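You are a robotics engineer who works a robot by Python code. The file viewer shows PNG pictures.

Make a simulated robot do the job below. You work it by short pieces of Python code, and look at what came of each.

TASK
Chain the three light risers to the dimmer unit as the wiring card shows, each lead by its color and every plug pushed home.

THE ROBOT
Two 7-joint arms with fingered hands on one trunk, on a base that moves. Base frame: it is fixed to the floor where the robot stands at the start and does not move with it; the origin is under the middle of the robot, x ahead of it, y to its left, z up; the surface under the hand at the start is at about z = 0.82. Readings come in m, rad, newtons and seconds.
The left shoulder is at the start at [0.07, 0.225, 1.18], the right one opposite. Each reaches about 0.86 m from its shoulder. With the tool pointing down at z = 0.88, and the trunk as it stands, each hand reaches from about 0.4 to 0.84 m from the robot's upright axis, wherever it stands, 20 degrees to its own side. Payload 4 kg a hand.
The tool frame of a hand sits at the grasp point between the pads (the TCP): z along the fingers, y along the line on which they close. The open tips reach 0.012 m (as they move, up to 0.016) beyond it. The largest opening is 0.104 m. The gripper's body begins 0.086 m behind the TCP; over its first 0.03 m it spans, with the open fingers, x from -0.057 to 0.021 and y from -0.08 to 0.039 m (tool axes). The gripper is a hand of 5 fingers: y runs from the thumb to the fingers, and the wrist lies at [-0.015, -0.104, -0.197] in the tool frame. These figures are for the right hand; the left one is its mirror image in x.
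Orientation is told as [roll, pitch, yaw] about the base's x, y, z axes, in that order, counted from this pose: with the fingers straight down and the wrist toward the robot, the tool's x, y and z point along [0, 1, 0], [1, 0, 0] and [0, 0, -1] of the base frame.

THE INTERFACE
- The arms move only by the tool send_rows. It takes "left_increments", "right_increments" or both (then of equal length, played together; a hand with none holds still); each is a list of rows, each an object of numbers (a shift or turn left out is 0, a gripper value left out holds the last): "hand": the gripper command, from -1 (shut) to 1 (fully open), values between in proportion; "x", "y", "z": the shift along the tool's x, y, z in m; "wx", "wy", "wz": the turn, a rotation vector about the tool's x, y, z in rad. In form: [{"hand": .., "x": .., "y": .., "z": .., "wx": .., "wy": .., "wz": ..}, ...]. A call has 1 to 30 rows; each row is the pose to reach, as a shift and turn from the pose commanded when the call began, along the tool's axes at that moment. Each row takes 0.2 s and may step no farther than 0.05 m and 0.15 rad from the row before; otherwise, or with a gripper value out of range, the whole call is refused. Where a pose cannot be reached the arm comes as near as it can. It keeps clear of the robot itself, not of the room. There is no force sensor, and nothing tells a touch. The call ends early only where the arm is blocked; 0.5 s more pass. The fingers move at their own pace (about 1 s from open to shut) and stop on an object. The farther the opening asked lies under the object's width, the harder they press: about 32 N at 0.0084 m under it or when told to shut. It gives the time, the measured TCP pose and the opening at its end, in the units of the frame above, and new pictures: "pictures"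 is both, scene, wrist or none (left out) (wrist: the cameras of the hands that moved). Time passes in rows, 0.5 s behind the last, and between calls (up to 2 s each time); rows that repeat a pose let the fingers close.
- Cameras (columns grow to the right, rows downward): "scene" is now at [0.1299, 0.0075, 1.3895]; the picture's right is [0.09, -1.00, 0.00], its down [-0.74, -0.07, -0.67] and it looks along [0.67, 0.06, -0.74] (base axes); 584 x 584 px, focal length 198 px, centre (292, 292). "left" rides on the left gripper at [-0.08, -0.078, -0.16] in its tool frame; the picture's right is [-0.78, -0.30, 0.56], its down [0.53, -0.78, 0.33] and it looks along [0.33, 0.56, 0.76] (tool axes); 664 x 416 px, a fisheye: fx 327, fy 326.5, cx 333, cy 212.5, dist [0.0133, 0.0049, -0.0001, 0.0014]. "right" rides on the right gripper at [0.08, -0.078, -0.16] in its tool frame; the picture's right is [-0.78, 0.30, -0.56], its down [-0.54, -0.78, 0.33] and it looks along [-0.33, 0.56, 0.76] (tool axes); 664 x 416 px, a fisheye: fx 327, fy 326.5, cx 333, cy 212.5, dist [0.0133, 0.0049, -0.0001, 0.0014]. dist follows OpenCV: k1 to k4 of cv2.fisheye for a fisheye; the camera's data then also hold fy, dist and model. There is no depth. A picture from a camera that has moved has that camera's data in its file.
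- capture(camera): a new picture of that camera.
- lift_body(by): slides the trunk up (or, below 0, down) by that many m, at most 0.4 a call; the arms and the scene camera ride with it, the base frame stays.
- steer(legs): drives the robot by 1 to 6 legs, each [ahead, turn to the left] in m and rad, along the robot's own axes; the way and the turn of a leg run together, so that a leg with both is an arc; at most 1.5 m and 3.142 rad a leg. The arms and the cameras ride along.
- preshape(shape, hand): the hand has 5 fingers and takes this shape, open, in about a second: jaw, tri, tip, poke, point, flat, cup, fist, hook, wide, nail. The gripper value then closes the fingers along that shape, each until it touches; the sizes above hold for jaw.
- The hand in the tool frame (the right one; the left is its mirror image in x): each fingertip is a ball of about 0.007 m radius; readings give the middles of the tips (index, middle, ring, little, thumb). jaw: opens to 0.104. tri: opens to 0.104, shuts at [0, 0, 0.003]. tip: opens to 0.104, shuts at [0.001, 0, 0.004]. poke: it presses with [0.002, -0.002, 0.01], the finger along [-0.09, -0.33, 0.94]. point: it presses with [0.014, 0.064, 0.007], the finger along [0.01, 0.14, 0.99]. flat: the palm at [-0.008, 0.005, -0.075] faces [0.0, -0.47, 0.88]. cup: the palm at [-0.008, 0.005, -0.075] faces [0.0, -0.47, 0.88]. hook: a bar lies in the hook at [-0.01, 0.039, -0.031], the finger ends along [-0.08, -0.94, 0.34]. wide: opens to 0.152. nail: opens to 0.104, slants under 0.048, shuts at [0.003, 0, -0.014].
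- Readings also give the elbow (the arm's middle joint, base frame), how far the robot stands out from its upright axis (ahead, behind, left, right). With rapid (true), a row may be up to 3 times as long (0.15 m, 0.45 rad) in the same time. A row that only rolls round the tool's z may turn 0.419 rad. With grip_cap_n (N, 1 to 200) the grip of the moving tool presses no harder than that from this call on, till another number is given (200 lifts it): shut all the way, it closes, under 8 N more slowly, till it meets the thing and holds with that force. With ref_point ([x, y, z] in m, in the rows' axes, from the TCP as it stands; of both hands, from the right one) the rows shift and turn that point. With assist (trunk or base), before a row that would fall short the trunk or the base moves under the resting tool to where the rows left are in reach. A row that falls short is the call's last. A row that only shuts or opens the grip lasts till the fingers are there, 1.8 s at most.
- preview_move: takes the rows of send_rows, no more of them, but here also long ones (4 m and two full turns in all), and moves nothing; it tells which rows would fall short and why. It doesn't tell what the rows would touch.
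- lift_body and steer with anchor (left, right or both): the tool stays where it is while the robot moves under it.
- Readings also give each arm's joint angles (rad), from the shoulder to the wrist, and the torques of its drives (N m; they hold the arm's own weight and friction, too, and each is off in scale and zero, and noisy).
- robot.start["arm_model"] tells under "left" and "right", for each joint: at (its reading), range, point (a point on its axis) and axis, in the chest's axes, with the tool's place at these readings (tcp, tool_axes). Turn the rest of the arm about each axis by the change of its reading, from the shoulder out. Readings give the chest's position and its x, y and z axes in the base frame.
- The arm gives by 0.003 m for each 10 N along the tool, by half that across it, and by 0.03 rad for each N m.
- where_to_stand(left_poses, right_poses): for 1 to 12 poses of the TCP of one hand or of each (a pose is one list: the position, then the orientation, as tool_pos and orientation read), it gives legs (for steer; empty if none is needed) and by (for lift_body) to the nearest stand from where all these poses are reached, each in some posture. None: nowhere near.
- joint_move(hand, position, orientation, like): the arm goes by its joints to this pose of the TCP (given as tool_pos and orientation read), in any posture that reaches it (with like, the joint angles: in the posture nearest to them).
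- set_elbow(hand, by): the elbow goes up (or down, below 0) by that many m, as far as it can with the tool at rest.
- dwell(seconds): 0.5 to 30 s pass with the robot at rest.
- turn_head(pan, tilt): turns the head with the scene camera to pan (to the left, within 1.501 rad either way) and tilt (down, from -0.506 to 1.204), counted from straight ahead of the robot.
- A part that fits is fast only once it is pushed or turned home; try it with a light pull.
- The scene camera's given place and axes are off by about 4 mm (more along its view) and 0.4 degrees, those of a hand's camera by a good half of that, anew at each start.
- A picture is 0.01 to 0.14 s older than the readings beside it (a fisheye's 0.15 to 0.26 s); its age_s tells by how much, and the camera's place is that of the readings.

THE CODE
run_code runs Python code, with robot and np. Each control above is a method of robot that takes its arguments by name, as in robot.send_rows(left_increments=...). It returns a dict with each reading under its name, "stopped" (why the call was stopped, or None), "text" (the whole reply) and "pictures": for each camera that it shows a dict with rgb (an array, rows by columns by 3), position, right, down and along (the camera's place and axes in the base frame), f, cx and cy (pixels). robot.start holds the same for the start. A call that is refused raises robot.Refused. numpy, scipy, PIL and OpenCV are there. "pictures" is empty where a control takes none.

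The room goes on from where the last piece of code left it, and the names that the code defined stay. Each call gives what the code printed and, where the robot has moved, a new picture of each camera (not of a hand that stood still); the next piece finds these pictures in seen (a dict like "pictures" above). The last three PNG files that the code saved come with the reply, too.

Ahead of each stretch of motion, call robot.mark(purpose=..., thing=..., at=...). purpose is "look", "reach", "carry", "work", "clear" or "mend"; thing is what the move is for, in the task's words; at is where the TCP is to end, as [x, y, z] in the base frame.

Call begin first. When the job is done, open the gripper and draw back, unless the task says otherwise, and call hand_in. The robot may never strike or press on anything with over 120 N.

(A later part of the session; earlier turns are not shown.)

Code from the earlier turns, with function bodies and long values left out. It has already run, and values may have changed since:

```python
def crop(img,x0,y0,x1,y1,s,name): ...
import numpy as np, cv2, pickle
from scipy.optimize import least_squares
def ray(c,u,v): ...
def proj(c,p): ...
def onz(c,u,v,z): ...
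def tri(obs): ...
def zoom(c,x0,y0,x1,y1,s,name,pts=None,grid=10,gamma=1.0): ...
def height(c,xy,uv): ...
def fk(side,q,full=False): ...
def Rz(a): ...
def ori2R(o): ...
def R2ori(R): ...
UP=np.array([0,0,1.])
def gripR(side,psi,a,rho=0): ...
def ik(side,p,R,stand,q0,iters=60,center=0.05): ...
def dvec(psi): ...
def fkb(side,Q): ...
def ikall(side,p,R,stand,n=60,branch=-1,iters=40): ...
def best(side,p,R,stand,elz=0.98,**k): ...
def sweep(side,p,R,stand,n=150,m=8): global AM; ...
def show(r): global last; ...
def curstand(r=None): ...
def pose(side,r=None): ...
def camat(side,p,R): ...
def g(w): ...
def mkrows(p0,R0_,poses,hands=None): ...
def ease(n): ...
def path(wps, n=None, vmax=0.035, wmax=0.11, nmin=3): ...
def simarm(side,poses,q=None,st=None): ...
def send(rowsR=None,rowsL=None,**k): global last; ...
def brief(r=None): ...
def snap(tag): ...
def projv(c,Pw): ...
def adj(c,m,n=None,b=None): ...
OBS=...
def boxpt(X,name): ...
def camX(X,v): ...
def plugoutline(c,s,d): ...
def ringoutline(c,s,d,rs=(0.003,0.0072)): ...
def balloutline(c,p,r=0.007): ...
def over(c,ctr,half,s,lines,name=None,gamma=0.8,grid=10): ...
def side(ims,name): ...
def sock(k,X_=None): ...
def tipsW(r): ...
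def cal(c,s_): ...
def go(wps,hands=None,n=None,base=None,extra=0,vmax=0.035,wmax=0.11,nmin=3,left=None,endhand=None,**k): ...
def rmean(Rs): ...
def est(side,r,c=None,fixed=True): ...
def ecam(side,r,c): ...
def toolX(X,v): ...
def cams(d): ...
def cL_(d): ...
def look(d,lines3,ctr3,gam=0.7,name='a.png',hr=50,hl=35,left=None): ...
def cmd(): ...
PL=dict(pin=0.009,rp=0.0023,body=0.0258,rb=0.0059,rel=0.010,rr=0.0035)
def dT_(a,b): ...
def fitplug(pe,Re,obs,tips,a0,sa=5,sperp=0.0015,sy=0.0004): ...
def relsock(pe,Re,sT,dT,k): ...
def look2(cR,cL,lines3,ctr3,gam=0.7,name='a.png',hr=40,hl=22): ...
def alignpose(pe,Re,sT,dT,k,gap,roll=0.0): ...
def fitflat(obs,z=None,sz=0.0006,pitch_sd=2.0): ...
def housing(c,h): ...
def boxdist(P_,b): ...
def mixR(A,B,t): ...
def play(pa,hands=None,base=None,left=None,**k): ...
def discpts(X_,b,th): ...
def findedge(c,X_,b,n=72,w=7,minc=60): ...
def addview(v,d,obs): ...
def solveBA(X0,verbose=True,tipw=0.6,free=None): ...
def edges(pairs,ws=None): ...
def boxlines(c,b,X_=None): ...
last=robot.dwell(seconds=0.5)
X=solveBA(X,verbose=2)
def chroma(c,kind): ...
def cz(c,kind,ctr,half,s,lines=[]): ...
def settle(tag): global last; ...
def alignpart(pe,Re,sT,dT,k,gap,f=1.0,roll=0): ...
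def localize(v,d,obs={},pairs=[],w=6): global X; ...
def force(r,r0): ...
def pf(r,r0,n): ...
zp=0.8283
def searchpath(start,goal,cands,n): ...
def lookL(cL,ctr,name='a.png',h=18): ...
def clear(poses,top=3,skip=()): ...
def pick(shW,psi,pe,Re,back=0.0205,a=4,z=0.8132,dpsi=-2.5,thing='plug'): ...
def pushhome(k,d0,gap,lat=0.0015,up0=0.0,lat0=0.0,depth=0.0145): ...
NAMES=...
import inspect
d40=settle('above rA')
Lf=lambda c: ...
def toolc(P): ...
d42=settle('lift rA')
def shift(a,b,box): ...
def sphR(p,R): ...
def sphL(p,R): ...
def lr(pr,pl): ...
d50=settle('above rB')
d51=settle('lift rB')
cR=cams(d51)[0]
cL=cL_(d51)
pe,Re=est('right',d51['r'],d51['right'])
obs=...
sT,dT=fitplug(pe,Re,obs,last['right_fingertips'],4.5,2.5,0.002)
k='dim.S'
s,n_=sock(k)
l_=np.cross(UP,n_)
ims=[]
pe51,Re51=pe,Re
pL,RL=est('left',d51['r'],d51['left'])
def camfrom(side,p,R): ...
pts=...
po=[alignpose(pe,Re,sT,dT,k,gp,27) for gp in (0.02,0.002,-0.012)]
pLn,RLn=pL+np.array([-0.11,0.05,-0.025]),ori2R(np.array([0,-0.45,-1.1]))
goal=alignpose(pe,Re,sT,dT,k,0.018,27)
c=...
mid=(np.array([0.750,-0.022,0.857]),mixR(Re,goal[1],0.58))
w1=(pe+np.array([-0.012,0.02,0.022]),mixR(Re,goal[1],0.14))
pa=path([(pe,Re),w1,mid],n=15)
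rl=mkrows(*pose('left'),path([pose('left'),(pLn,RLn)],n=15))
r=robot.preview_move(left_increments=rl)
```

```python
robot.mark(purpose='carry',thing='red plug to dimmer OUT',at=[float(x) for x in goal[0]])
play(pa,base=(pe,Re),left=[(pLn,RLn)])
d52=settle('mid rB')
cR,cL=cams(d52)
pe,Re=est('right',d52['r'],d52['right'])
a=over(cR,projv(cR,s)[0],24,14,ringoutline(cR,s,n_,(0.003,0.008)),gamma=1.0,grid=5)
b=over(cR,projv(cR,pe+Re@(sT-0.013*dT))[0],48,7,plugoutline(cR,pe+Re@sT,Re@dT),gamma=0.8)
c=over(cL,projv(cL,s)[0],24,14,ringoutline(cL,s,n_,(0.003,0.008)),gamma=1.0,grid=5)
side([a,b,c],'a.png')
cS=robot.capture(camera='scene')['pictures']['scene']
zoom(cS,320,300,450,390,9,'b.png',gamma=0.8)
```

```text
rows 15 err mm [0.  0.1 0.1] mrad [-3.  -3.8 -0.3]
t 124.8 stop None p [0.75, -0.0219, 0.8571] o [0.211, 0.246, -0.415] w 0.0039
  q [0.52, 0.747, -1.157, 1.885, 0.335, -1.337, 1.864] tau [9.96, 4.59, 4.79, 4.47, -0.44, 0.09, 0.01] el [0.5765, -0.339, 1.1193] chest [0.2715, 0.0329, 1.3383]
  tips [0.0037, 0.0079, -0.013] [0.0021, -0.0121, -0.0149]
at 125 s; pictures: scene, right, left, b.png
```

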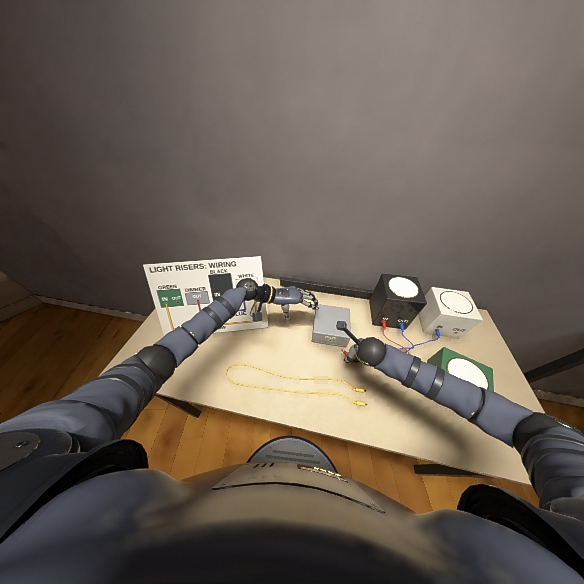

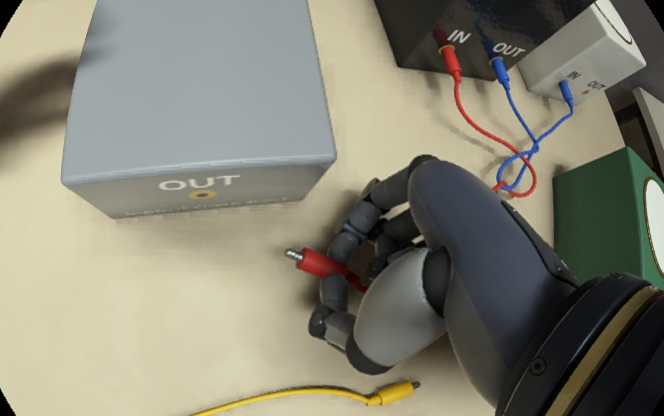

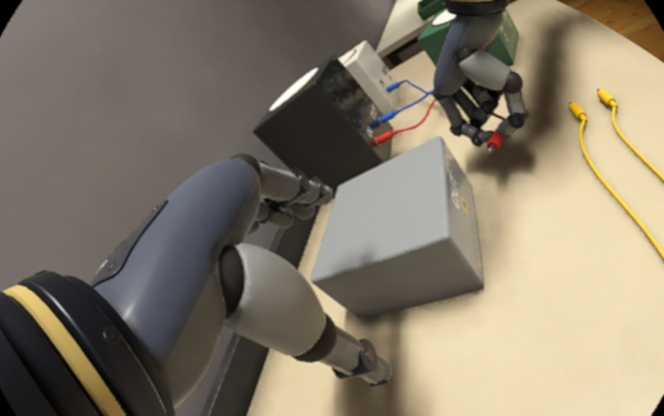

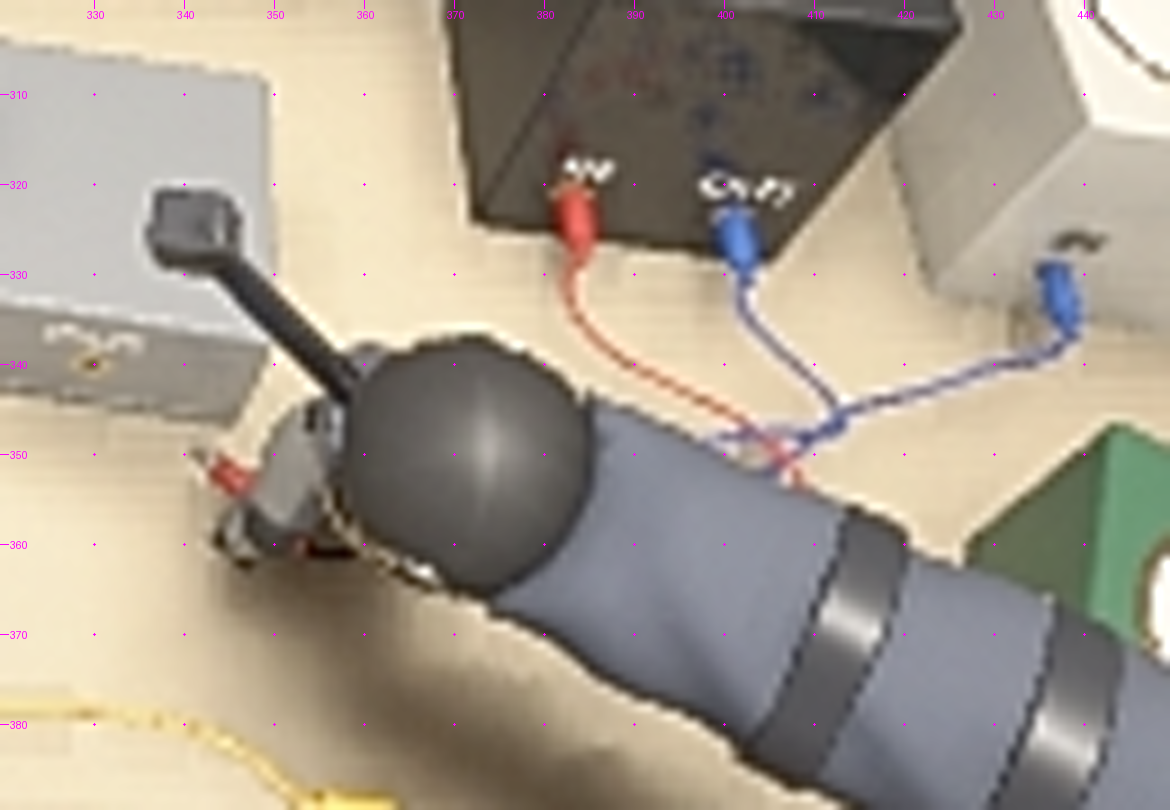

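```python
a=over(cR,projv(cR,s)[0],24,12,ringoutline(cR,s,n_,(0.003,0.008)),gamma=1.0,grid=5)
b=over(cR,projv(cR,pe+Re@(sT-0.013*dT))[0],48,6,plugoutline(cR,pe+Re@sT,Re@dT),gamma=0.8)
c=over(cL,projv(cL,s)[0],24,12,ringoutline(cL,s,n_,(0.003,0.008)),gamma=1.0,grid=5)
side([a,b,c],'a.png')
side([over(cR,(515,160),50,8,[],gamma=0.8),over(cR,(505,70),70,6,sum([ringoutline(cR,*sock(kk),(0.003,0.008)) for kk in ('blk.I','blk.O','wht.I','wht.O')],[]),gamma=0.8)],'b.png')
```

```text
at 125 s; pictures: a.png, b.png
```

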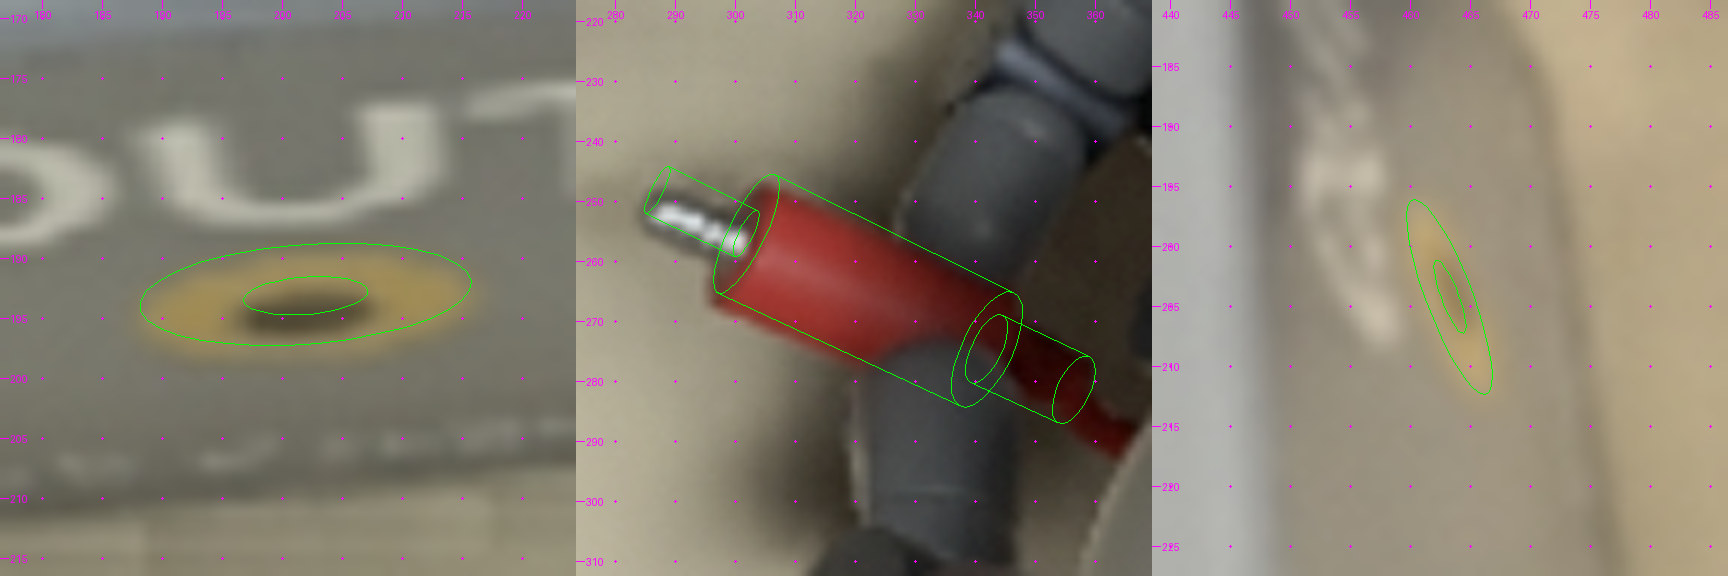

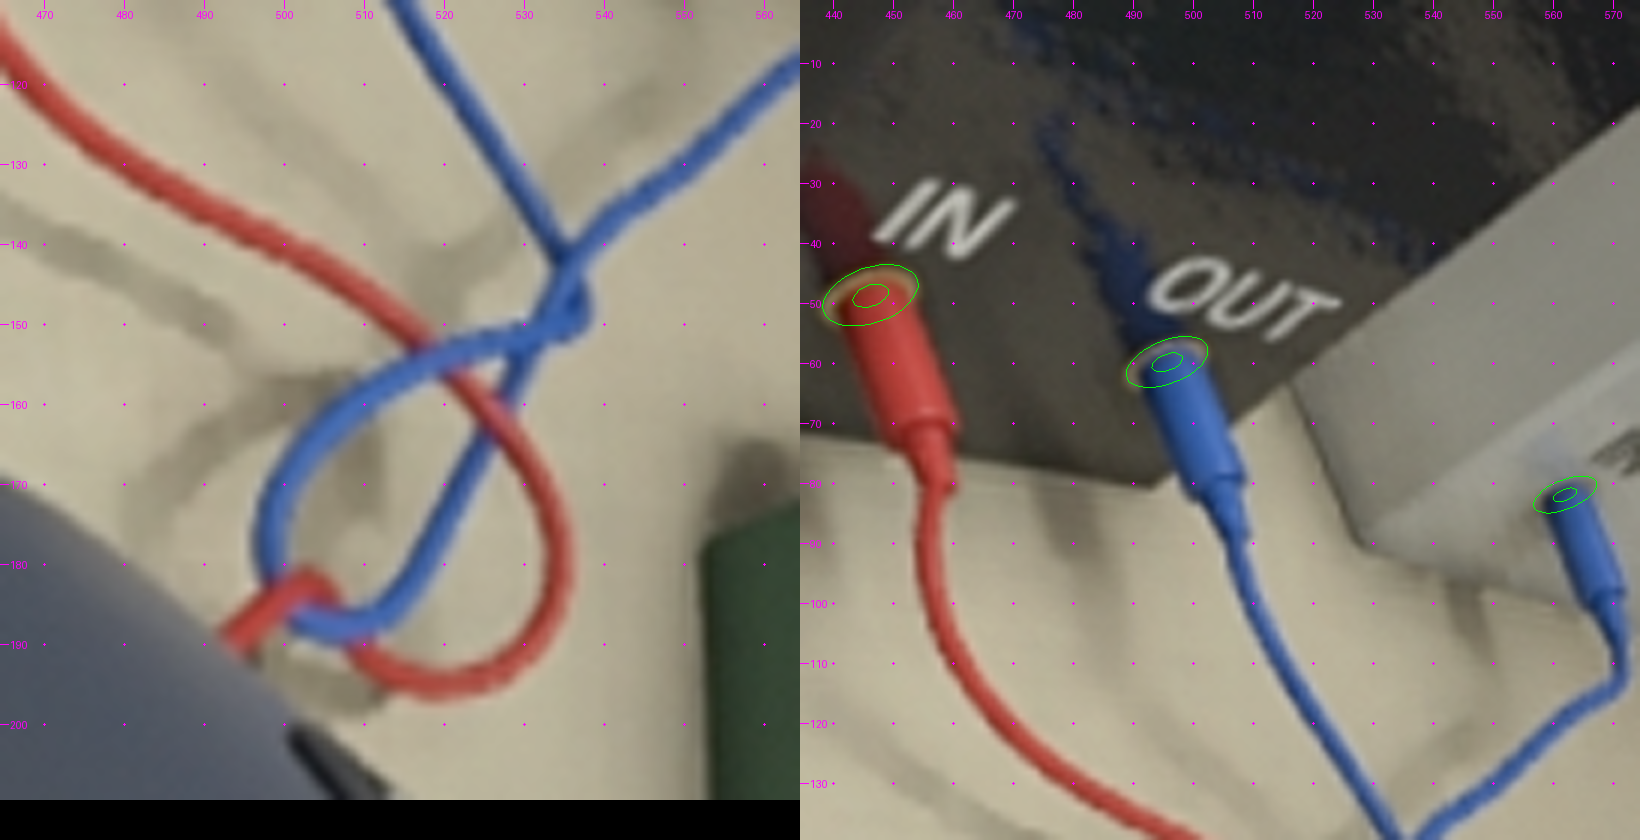

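```python
ob=[(cams(d40)[0],(75.5,33.4)),(cams(d42)[0],(72.8,35.0)),(cams(d50)[0],(281.9,23.8)),(cams(d51)[0],(285.0,25.3)),(cR,(202,194.5)),(cL,(463.3,204.2))]
B=np.c_[n_,l_,UP]
def rs(x): return np.r_[np.concatenate([(projv(c,s+B@x)[0]-uv)/1.0 for c,uv in ob]),x/np.array([0.002,0.002,0.0008])]
o=least_squares(rs,np.zeros(3),x_scale=1e-3);print(o.x*1e3,np.sqrt(np.diag(np.linalg.inv(o.jac.T@o.jac)))*1e3,np.round(o.fun,1))
dS=B@o.x
obs=[(cR,'tip',(285.8,250.5),0.7),(cR,'front',(300.5,257.3),0.5),(cR,'tail',(355,282.5),1.5)]
side([over(cL,projv(cL,pe+Re@sT)[0],20,16,plugoutline(cL,pe+Re@sT,Re@dT),gamma=0.8,grid=5),over(cL,projv(cL,pe+Re@sT)[0],20,16,[],gamma=0.8,grid=5)],'a.png')
```

```text
[-0.2612 -0.2528 -0.554 ] [0.3466 0.4064 0.4212] [-0.9  0.5 -0.1 -0.2  0.5 -0.1  0.5 -0.5  0.5 -0.6  0.5  0.1 -0.1 -0.1
 -0.7]
at 125 s; pictures: a.png
```

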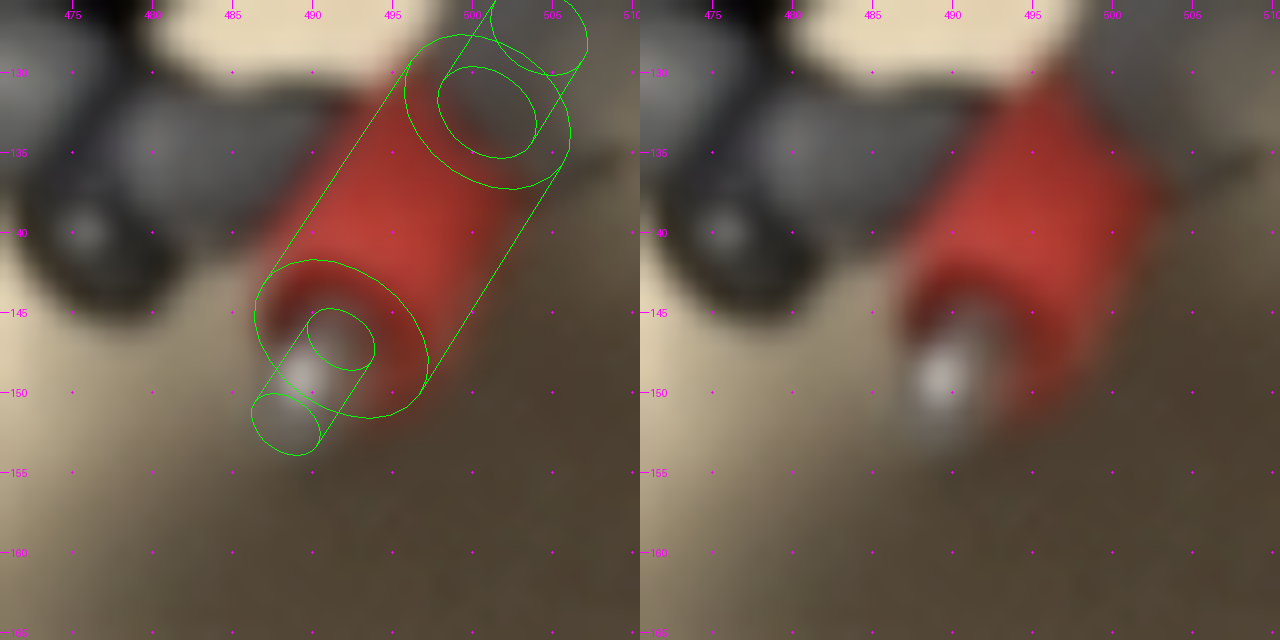

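```python
SOFF={'dim.S':dS}
def sock(k,X_=None):
    X_=X_ or X
    return boxpt(X_,k)+SOFF.get(k,0),dvec(np.degrees(X_[k[:3]][2]))
s,n_=sock(k)
obs+=[(cL,'tip',(489,152),0.8),(cL,'front',(492.3,147),0.6)]
sT,dT=fitplug(pe,Re,obs,last['right_fingertips'],5.1,1.5,0.002)
goal=alignpose(pe,Re,sT,dT,k,0.016,0)
# roll so that the final attitude is the planned 27 deg
Rplan=alignpose(pe51,Re51,sT,dT,k,0.016,27)[1]
goal=(s-0.016*n_-Rplan@(sT+PL['pin']*dT),Rplan)
w1=(0.45*pe+0.55*goal[0]-0.004*n_+0.002*UP,mixR(Re,Rplan,0.55))
pa=path([(pe,Re),w1,goal],n=12)
print(clear(pa,3),np.round(simarm('right',pa)[-1][0],2))
robot.mark(purpose='carry',thing='red plug to dimmer OUT',at=[float(x) for x in goal[0]])
play(pa,base=(pe,Re))
d53=settle('pre dim')
cR,cL=cams(d53)
pe,Re=est('right',d53['r'],d53['right'])
relsock(pe,Re,sT,dT,k)
Lf=lambda c:plugoutline(c,pe+Re@sT,Re@dT)+ringoutline(c,s,n_,(0.003,0.008))
look2(cR,cL,Lf,pe+Re@(sT+0.002*dT),hr=50,hl=30,gam=0.8)
cS=robot.capture(camera='scene')['pictures']['scene']
zoom(cS,320,300,450,390,9,'b.png',gamma=0.8)
```

```text
shoulder [ 0.0234 -0.0045 -0.01  ] pitch,yaw [ 4.64   -5.5218] sd [0.31 0.31 0.52] [1.2 1. ] res [-0.2 -0.2  0.3 -0.5  0.4 -1.2  0.6  0.1  0.6 -0.1 -0.9  1.1 -0.3] grip behind 0.0209 off [-0.0002 -0.0004  0.0022]
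[('dim', (0.0211, 'idx')), ('table', (0.0343, 'idx')), ('blk.I', (0.1542, 'palm'))] [ 0.48  0.31 -0.9   1.58  0.43 -1.82  2.6 ]
rows 12 err mm [1.5 0.5 1.4] mrad [ 6.7  2.1 -2.1]
t 128.2 stop None p [0.746, 0.0495, 0.8502] o [0.034, 0.443, -1.513] w 0.0038
  q [0.487, 0.318, -0.894, 1.585, 0.44, -1.82, 2.601] tau [11.4, 0.24, 2.77, 5.67, 0.02, -0.18, 0.02] el [0.5724, -0.2129, 1.0626] chest [0.2714, 0.0343, 1.3364]
  tips [0.0046, 0.0084, -0.013] [0.0006, -0.0117, -0.0153]
tip rel socket: along -14.9 left -0.6 up 0.9 mm; yaw 0.1 pitch 0.0 deg
at 129 s; pictures: scene, right, a.png, b.png
```

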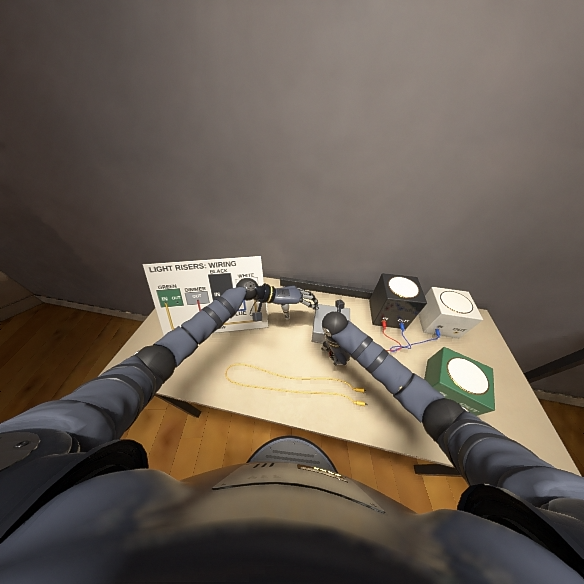

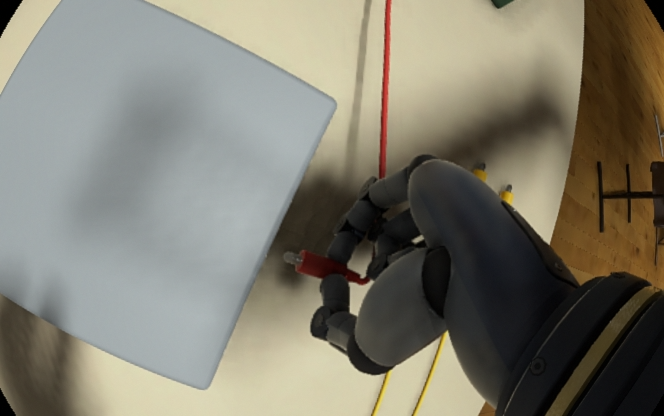

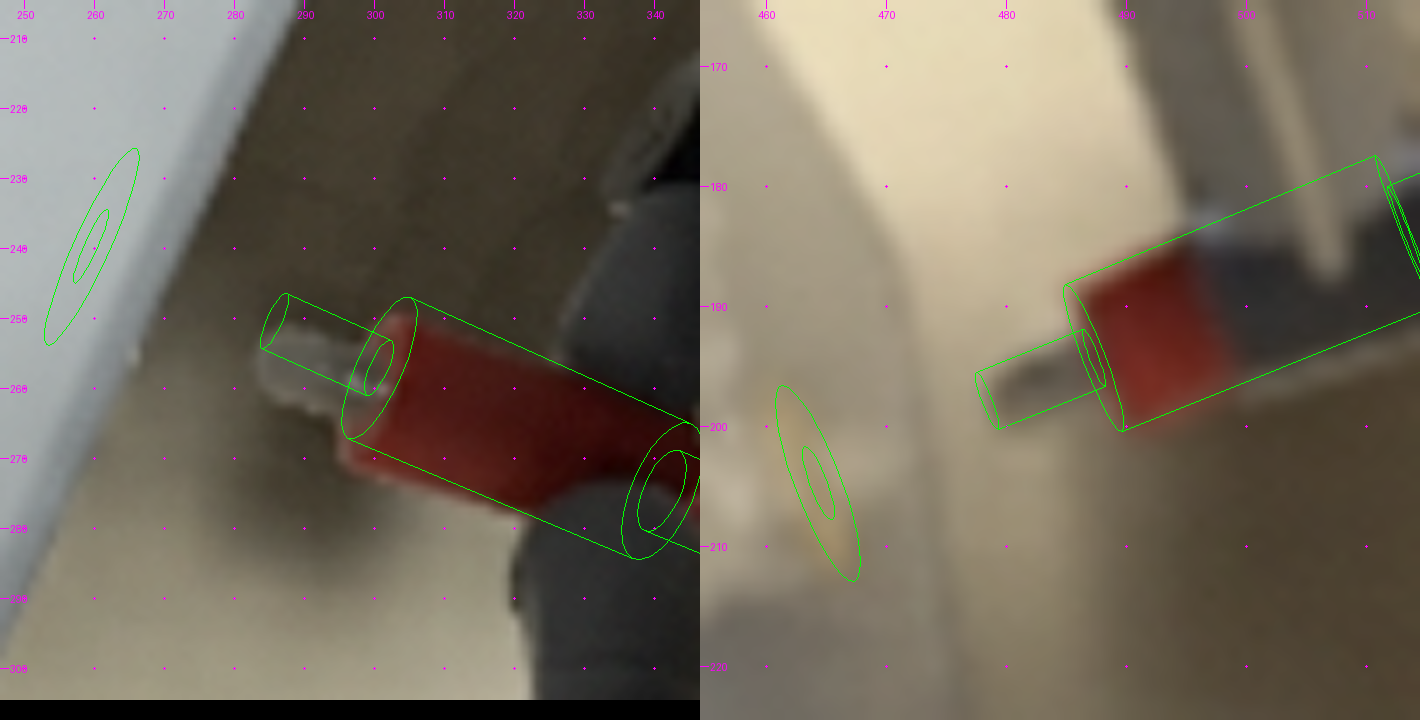

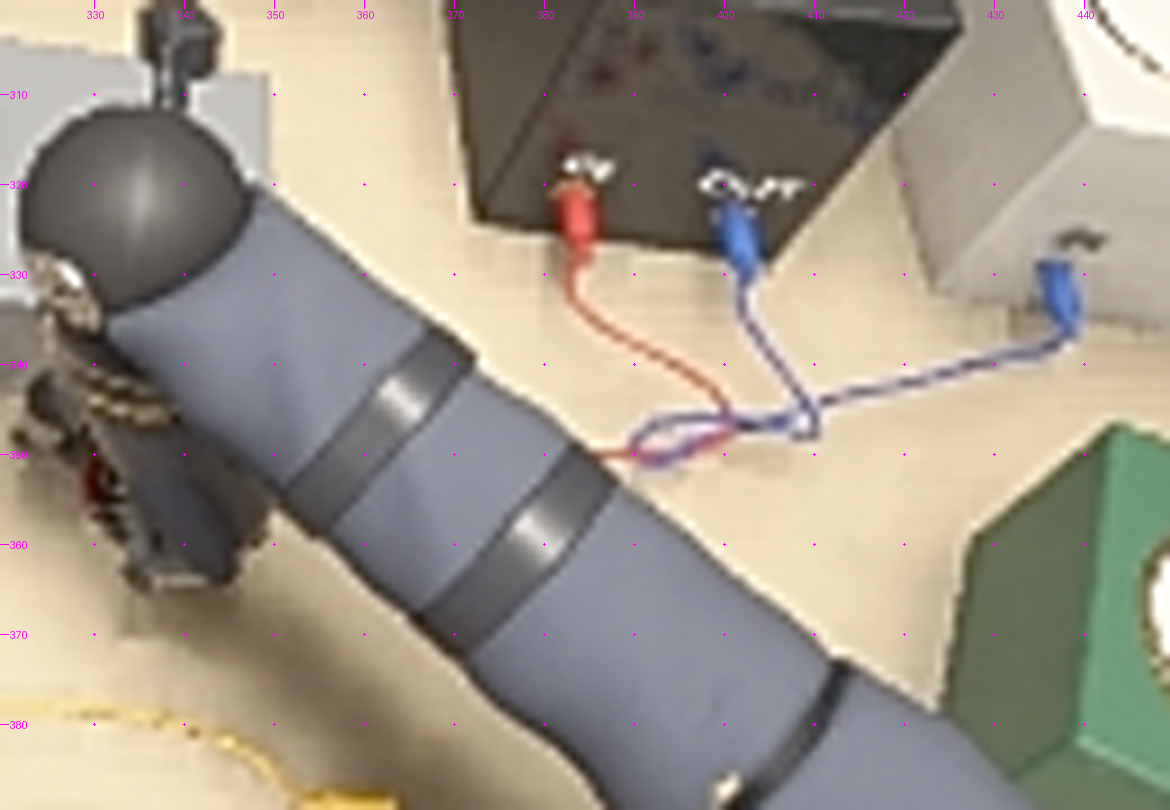

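```python
BL=lambda c,b: boxlines(c,X,b) if 'X' in inspect.signature(boxlines).parameters else boxlines(c,b)
side([over(cR,(322,268),48,9,[],gamma=0.55,grid=10),over(cR,(330,103),16,13,BL(cR,'dim'),gamma=0.9,grid=5),over(cR,(205,385),16,13,BL(cR,'dim'),gamma=0.9,grid=5)],'a.png')
c2=cams(d52)[0]
side([over(c2,(332,160),16,13,BL(c2,'dim'),gamma=0.9,grid=5),over(c2,(64,180),16,13,BL(c2,'dim'),gamma=0.9,grid=5),over(cL,(478,198),22,14,[],gamma=0.8,grid=5)],'b.png')
print(X['dim'],X['g'])
```

```text
[0.7937 0.0546 0.1671 0.0756] [0.8238 0.1367 0.0374 0.035  0.0014]
at 129 s; pictures: a.png, b.png
```

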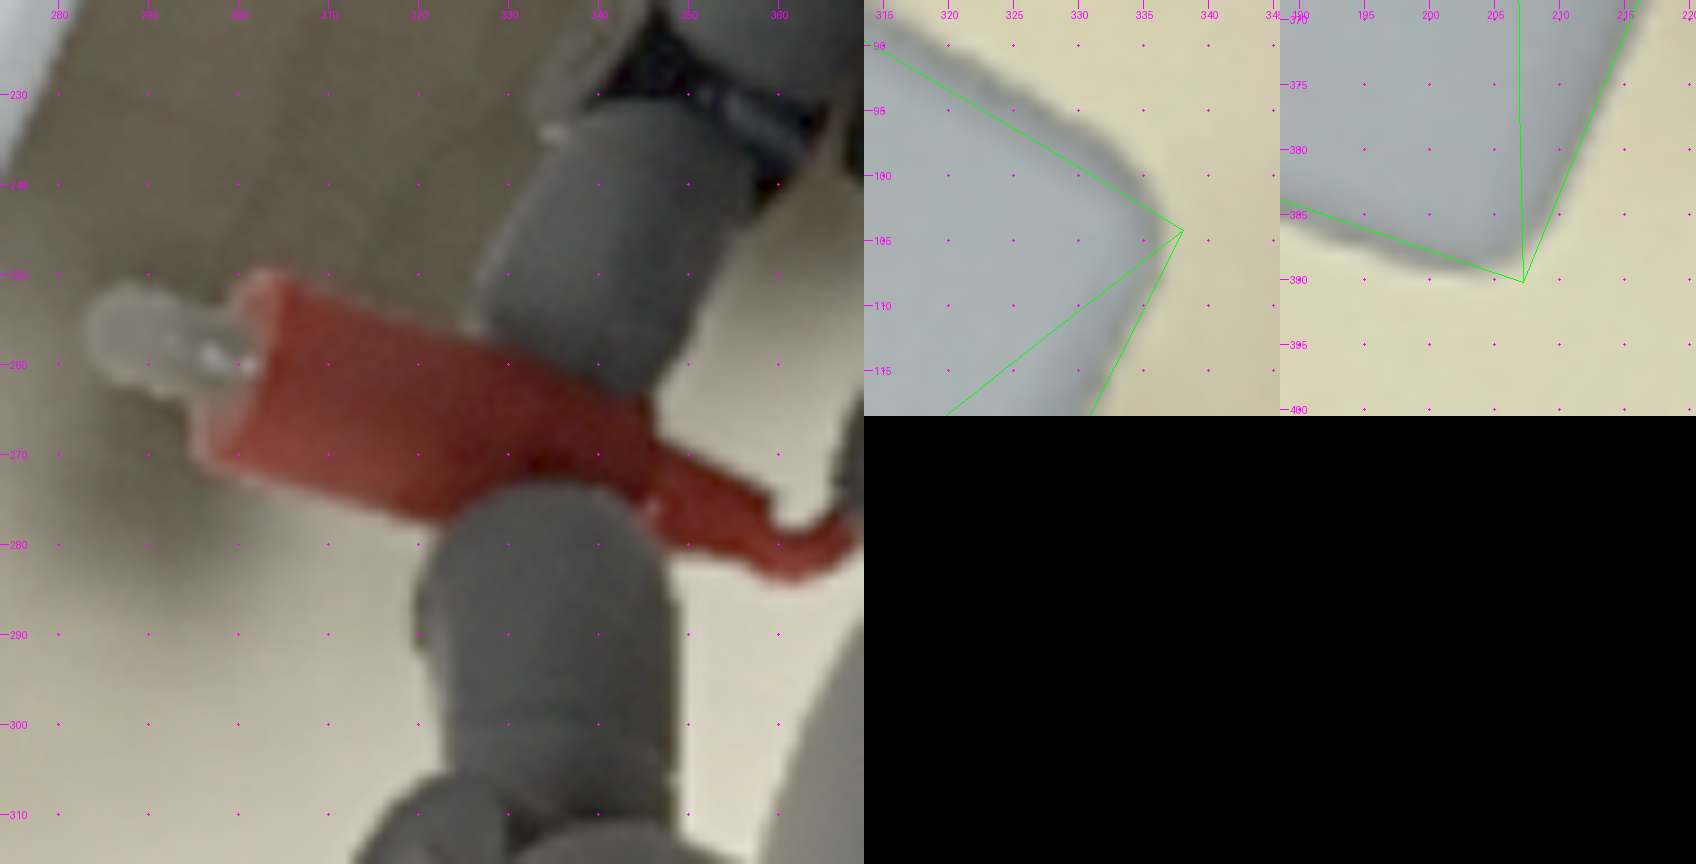

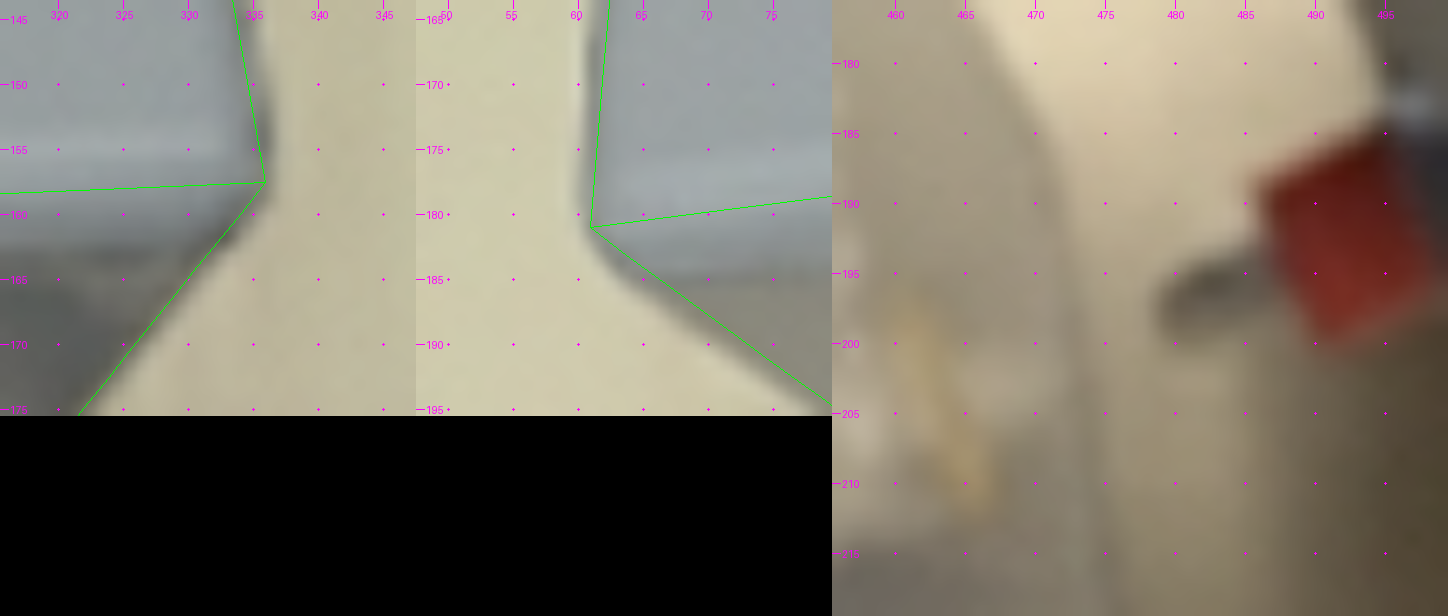

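```python
obs=[(cR,'tip',(283.5,255.6),0.6),(cR,'front',(299,260.5),0.5),(cR,'rear',(344,274),1.0),(cR,'tail',(358,278.2),0.8),(cL,'tip',(479.5,198.5),0.6),(cL,'front',(488.5,194.7),0.5)]
sT,dT=fitplug(pe,Re,obs,last['right_fingertips'],4.6,4,0.003,0.0008)
relsock(pe,Re,sT,dT,k)
goal=alignpose(pe,Re,sT,dT,k,0.002,0);g2=alignpose(pe,Re,sT,dT,k,-0.011,0)
print(clear([goal,g2],3),[ (np.round(x[0],2),round(x[2],2)) for x in simarm('right',path([(pe,Re),goal,g2],n=8))[-1:]])
look2(cR,cL,Lf,pe+Re@(sT-0.008*dT),hr=50,hl=30,gam=0.7)
```

```text
shoulder [ 0.023  -0.0064 -0.0097] pitch,yaw [  8.4233 -10.5817] sd [0.2  0.26 0.35] [1.3 0.8] res [ 1.1 -0.   1.8  0.1 -1.4 -0.5  0.  -0.2 -0.9  1.8 -1.6  0.9 -1.   0.5
  1. ] grip behind 0.0213 off [-0.0003 -0.0008  0.0013]
tip rel socket: along -15.2 left 2.2 up 1.3 mm; yaw 6.3 pitch -1.2 deg
[('dim', (0.0073, 'thb2')), ('table', (0.033, 'rng')), ('blk', (0.1663, 'cam'))] [(array([ 0.51,  0.26, -0.84,  1.49,  0.4 , -1.81,  2.64]), np.float64(0.2))]
at 129 s; pictures: a.png
```

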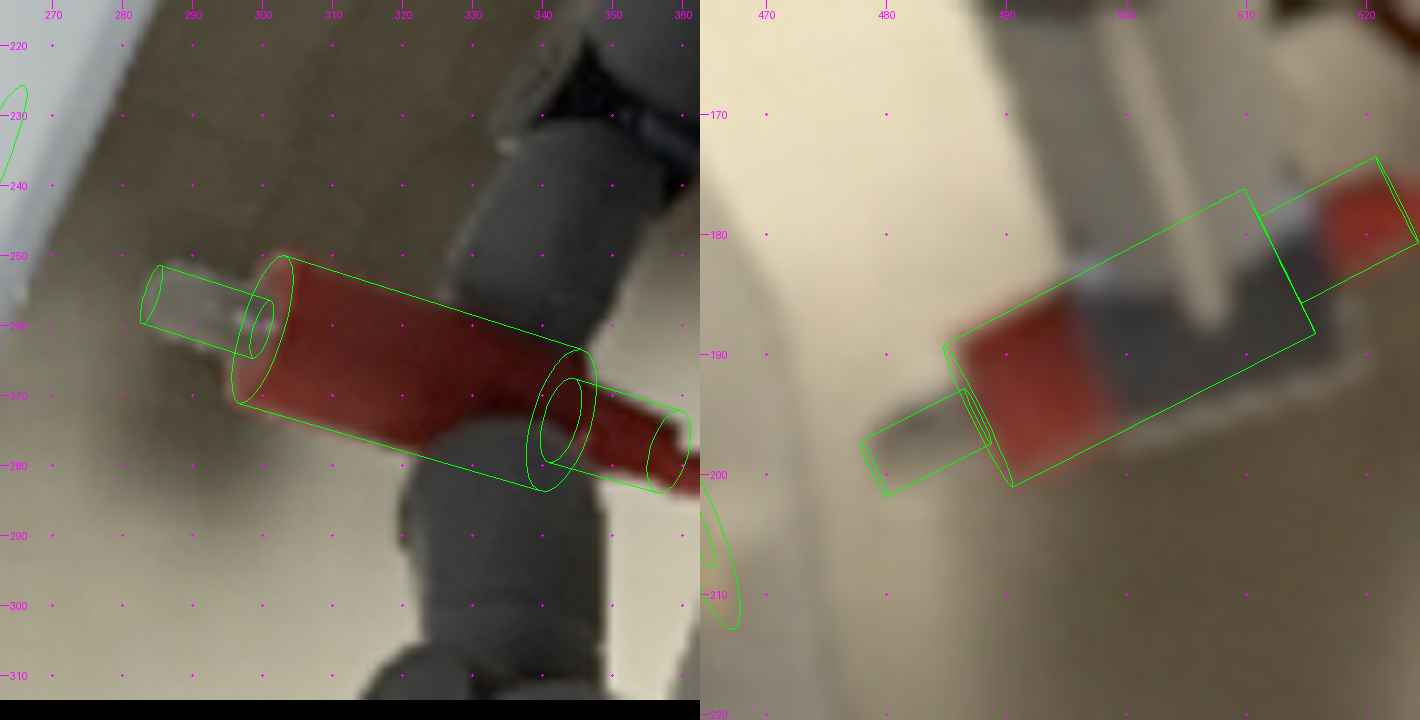

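```python
sT=sT+np.array([0,0,-0.0004])
Rn=mixR(Re,goal[1],0.85)
goal=(s-0.0028*n_-Rn@(sT+PL['pin']*dT),Rn)
robot.mark(purpose='carry',thing='red plug to dimmer OUT',at=[float(x) for x in goal[0]])
play(path([(pe,Re),goal],n=4),base=(pe,Re))
d54=settle('mouth dim')
cR,cL=cams(d54)
pe,Re=est('right',d54['r'],d54['right'])
relsock(pe,Re,sT,dT,k)
look2(cR,cL,Lf,pe+Re@(sT-0.002*dT),hr=50,hl=24,gam=0.7)
side([over(cR,(322,268),48,9,[],gamma=0.5,grid=10),over(cL,(472,201),18,20,[],gamma=0.8,grid=5)],'b.png')
```

```text
rows 4 err mm [-0.9 -0.  -0. ] mrad [-1.4 -1.5 -6.1]
t 129.9 stop None p [0.7573, 0.0516, 0.8476] o [0.056, 0.444, -1.599] w 0.004
  q [0.49, 0.286, -0.869, 1.539, 0.414, -1.815, 2.665] tau [11.81, 0.42, 3.17, 5.15, 0.01, -0.13, -0.05] el [0.5706, -0.2021, 1.0638] chest [0.2713, 0.0343, 1.3364]
  tips [0.0046, 0.0084, -0.013] [0.0025, -0.0121, -0.0149]
tip rel socket: along -3.8 left 0.2 up 0.3 mm; yaw 0.7 pitch -0.2 deg
at 130 s; pictures: scene, right, a.png, b.png
```

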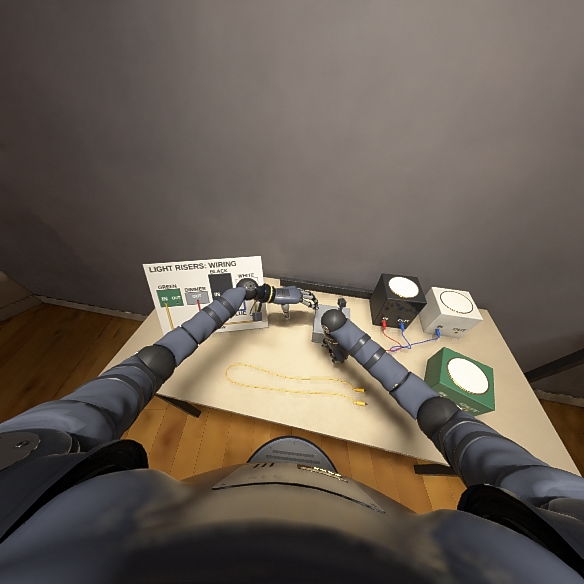

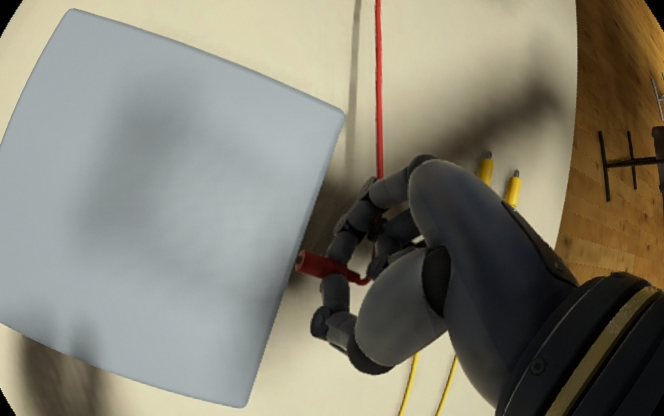

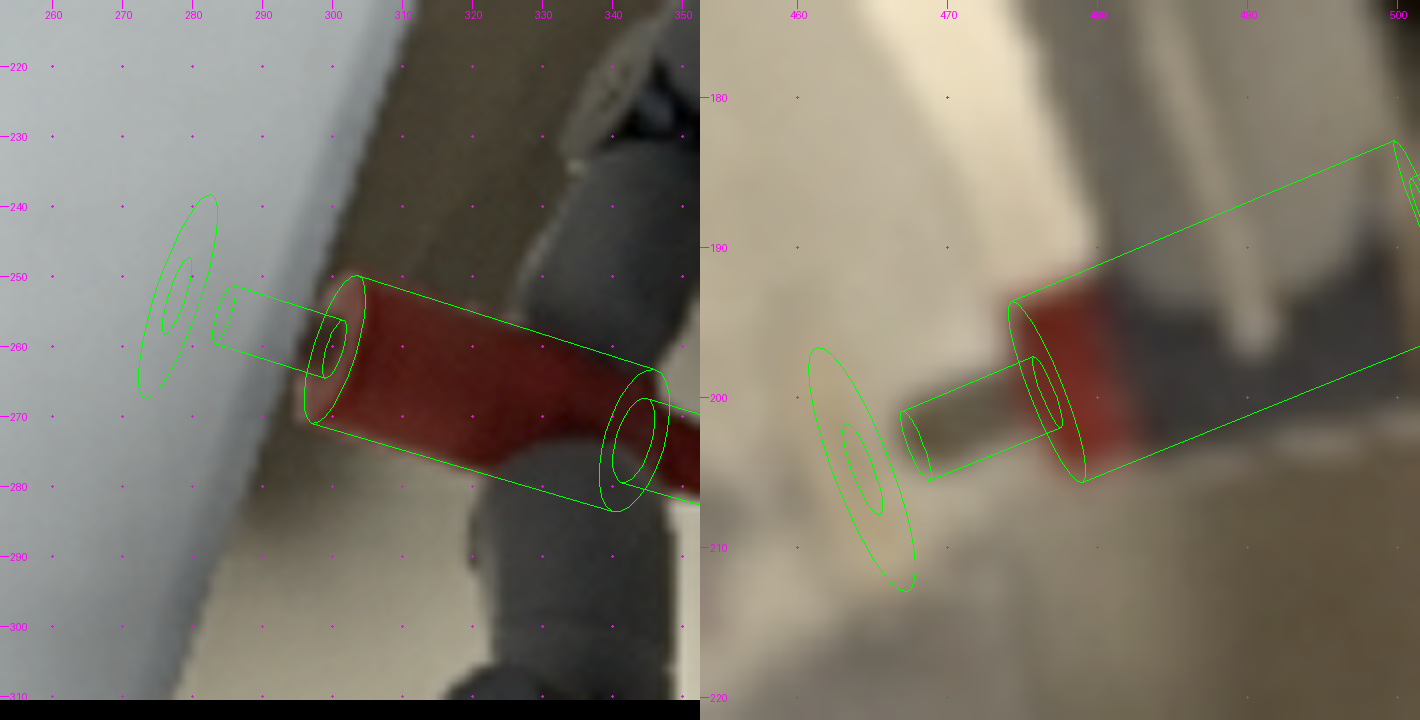

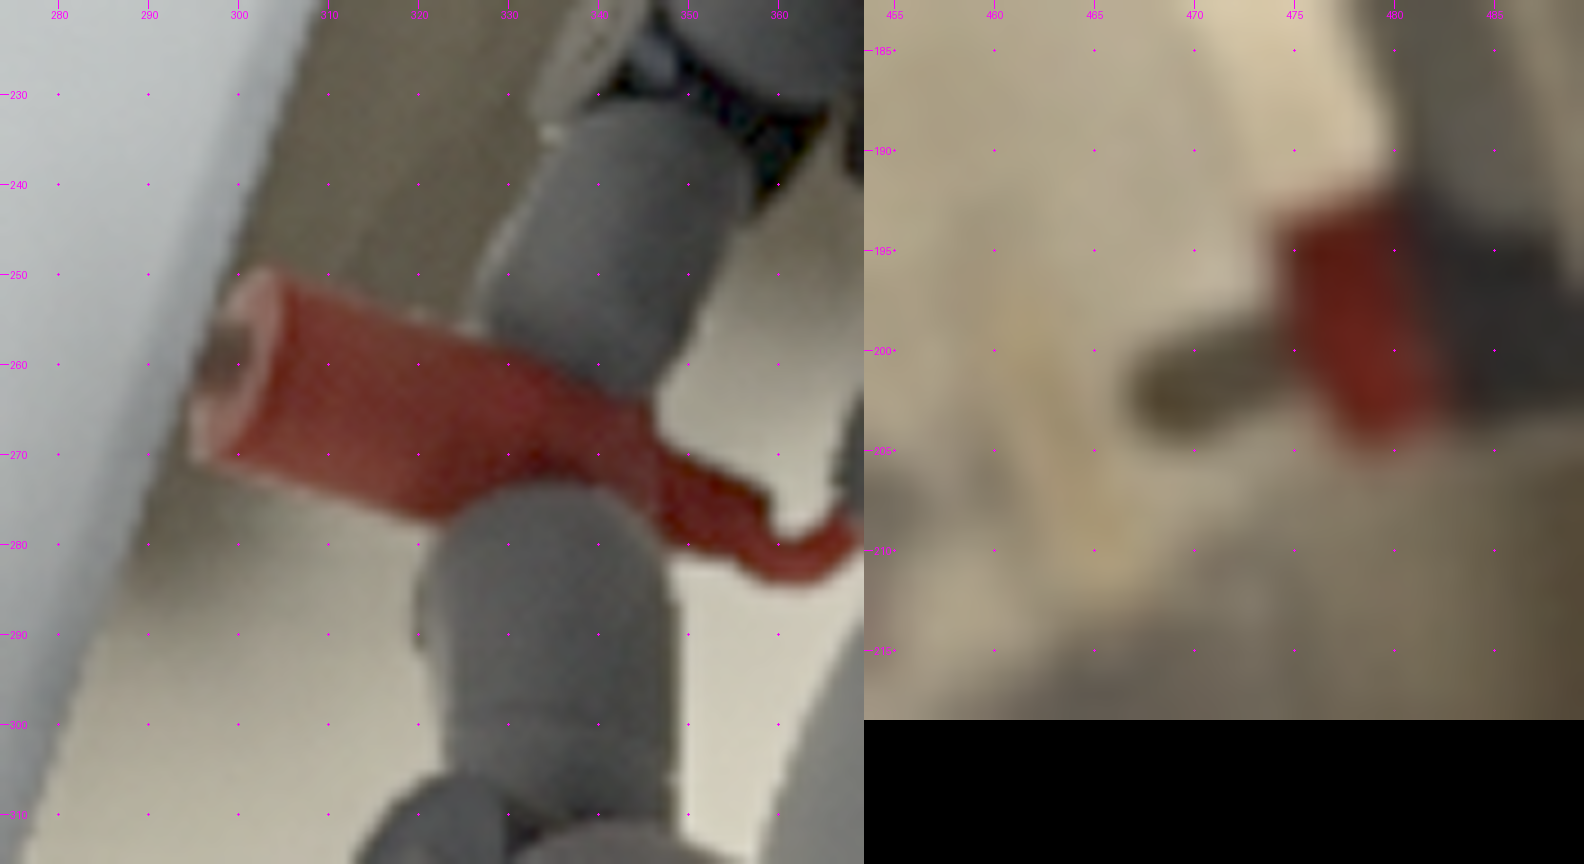

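```python
def pushhome(k,d0,gap,lat=0.0015,up0=0.0,lat0=0.0,depth=0.0155,cap=25):
    s,n=sock(k);l=np.cross(UP,n);p0,R=cmd();e0=est('right',d0['r'])[0]
    def st():
        F,_=force(last,d0['r']);tr=(est('right',last)[0]-e0)
        print('   >> force %.1f (left %.1f up %.1f)  depth %.1f left %.1f up %.1f'%(F@n,F@l,F[2],(tr@n-gap)*1e3,tr@l*1e3,tr[2]*1e3));return F@n,tr@n-gap
    robot.mark(purpose='work',thing='push plug home in '+NAMES[k],at=[float(x) for x in p0+(gap+0.01)*n])
    p1=p0+(gap+0.0062)*n+(lat0+0.2*lat)*l+up0*UP
    play([(p0+(p1-p0)*t,R) for t in (0.3,0.6,0.85,1.0)]);f,dep=st()
    if f>8 or dep<0.002: return False
    p2=p0+(gap+depth)*n+(lat0+lat)*l+(up0+0.0007)*UP
    play([(p1+(p2-p1)*t,R) for t in (0.25,0.55,0.82,1.0)],grip_cap_n=cap);f,dep=st()
    return True
ok=pushhome(k,d54,0.0035,lat=0.0007,up0=-0.0003,lat0=-0.0002);print(ok)
d55=snap('home dim');cR,cL=cams(d55)
pe,Re=est('right',d55['r'],d55['right']);relsock(pe,Re,sT,dT,k)
side([over(cR,(322,268),48,9,[],gamma=0.5,grid=10),over(cL,(472,201),18,20,ringoutline(cL,s,n_,(0.008,)),gamma=0.8,grid=5)],'b.png')
```

```text
rows 4 err mm [-1.6 -0.8 -0.4] mrad [-0.4  0.2 -5.2]
t 131.6 stop None p [0.7661, 0.0524, 0.8469] o [0.054, 0.445, -1.599] w 0.004
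  q [0.506, 0.278, -0.864, 1.504, 0.415, -1.805, 2.649] tau [15.24, 0.26, 4.27, 5.39, -0.76, 0.56, 0.07] el [0.5775, -0.1984, 1.0625] chest [0.2704, 0.0329, 1.336]
  tips [0.0046, 0.0084, -0.013] [-0.0002, -0.0126, -0.0151]
   >> force 5.4 (left 0.6 up 0.1)  depth 5.3 left -1.1 up -0.9
rows 4 err mm [-5.3 -1.8  0.5] mrad [-3.3  3.9 -4.5]
t 132.6 stop None p [0.7715, 0.0535, 0.8485] o [0.05, 0.442, -1.6] w 0.003
  q [0.524, 0.265, -0.859, 1.473, 0.421, -1.799, 2.634] tau [17.04, 0.2, 4.95, 5.49, -1.15, 1.08, 0.12] el [0.5788, -0.1943, 1.065] chest [0.2701, 0.0329, 1.336]
  tips [0.0047, 0.0089, -0.0136] [-0.0011, -0.0118, -0.0157]
   >> force 8.5 (left 1.1 up 0.3)  depth 11.8 left 0.3 up 0.6
True
tip rel socket: along 11.6 left -0.1 up 0.5 mm; yaw 0.7 pitch -0.5 deg
at 133 s; pictures: scene, right, b.png
```

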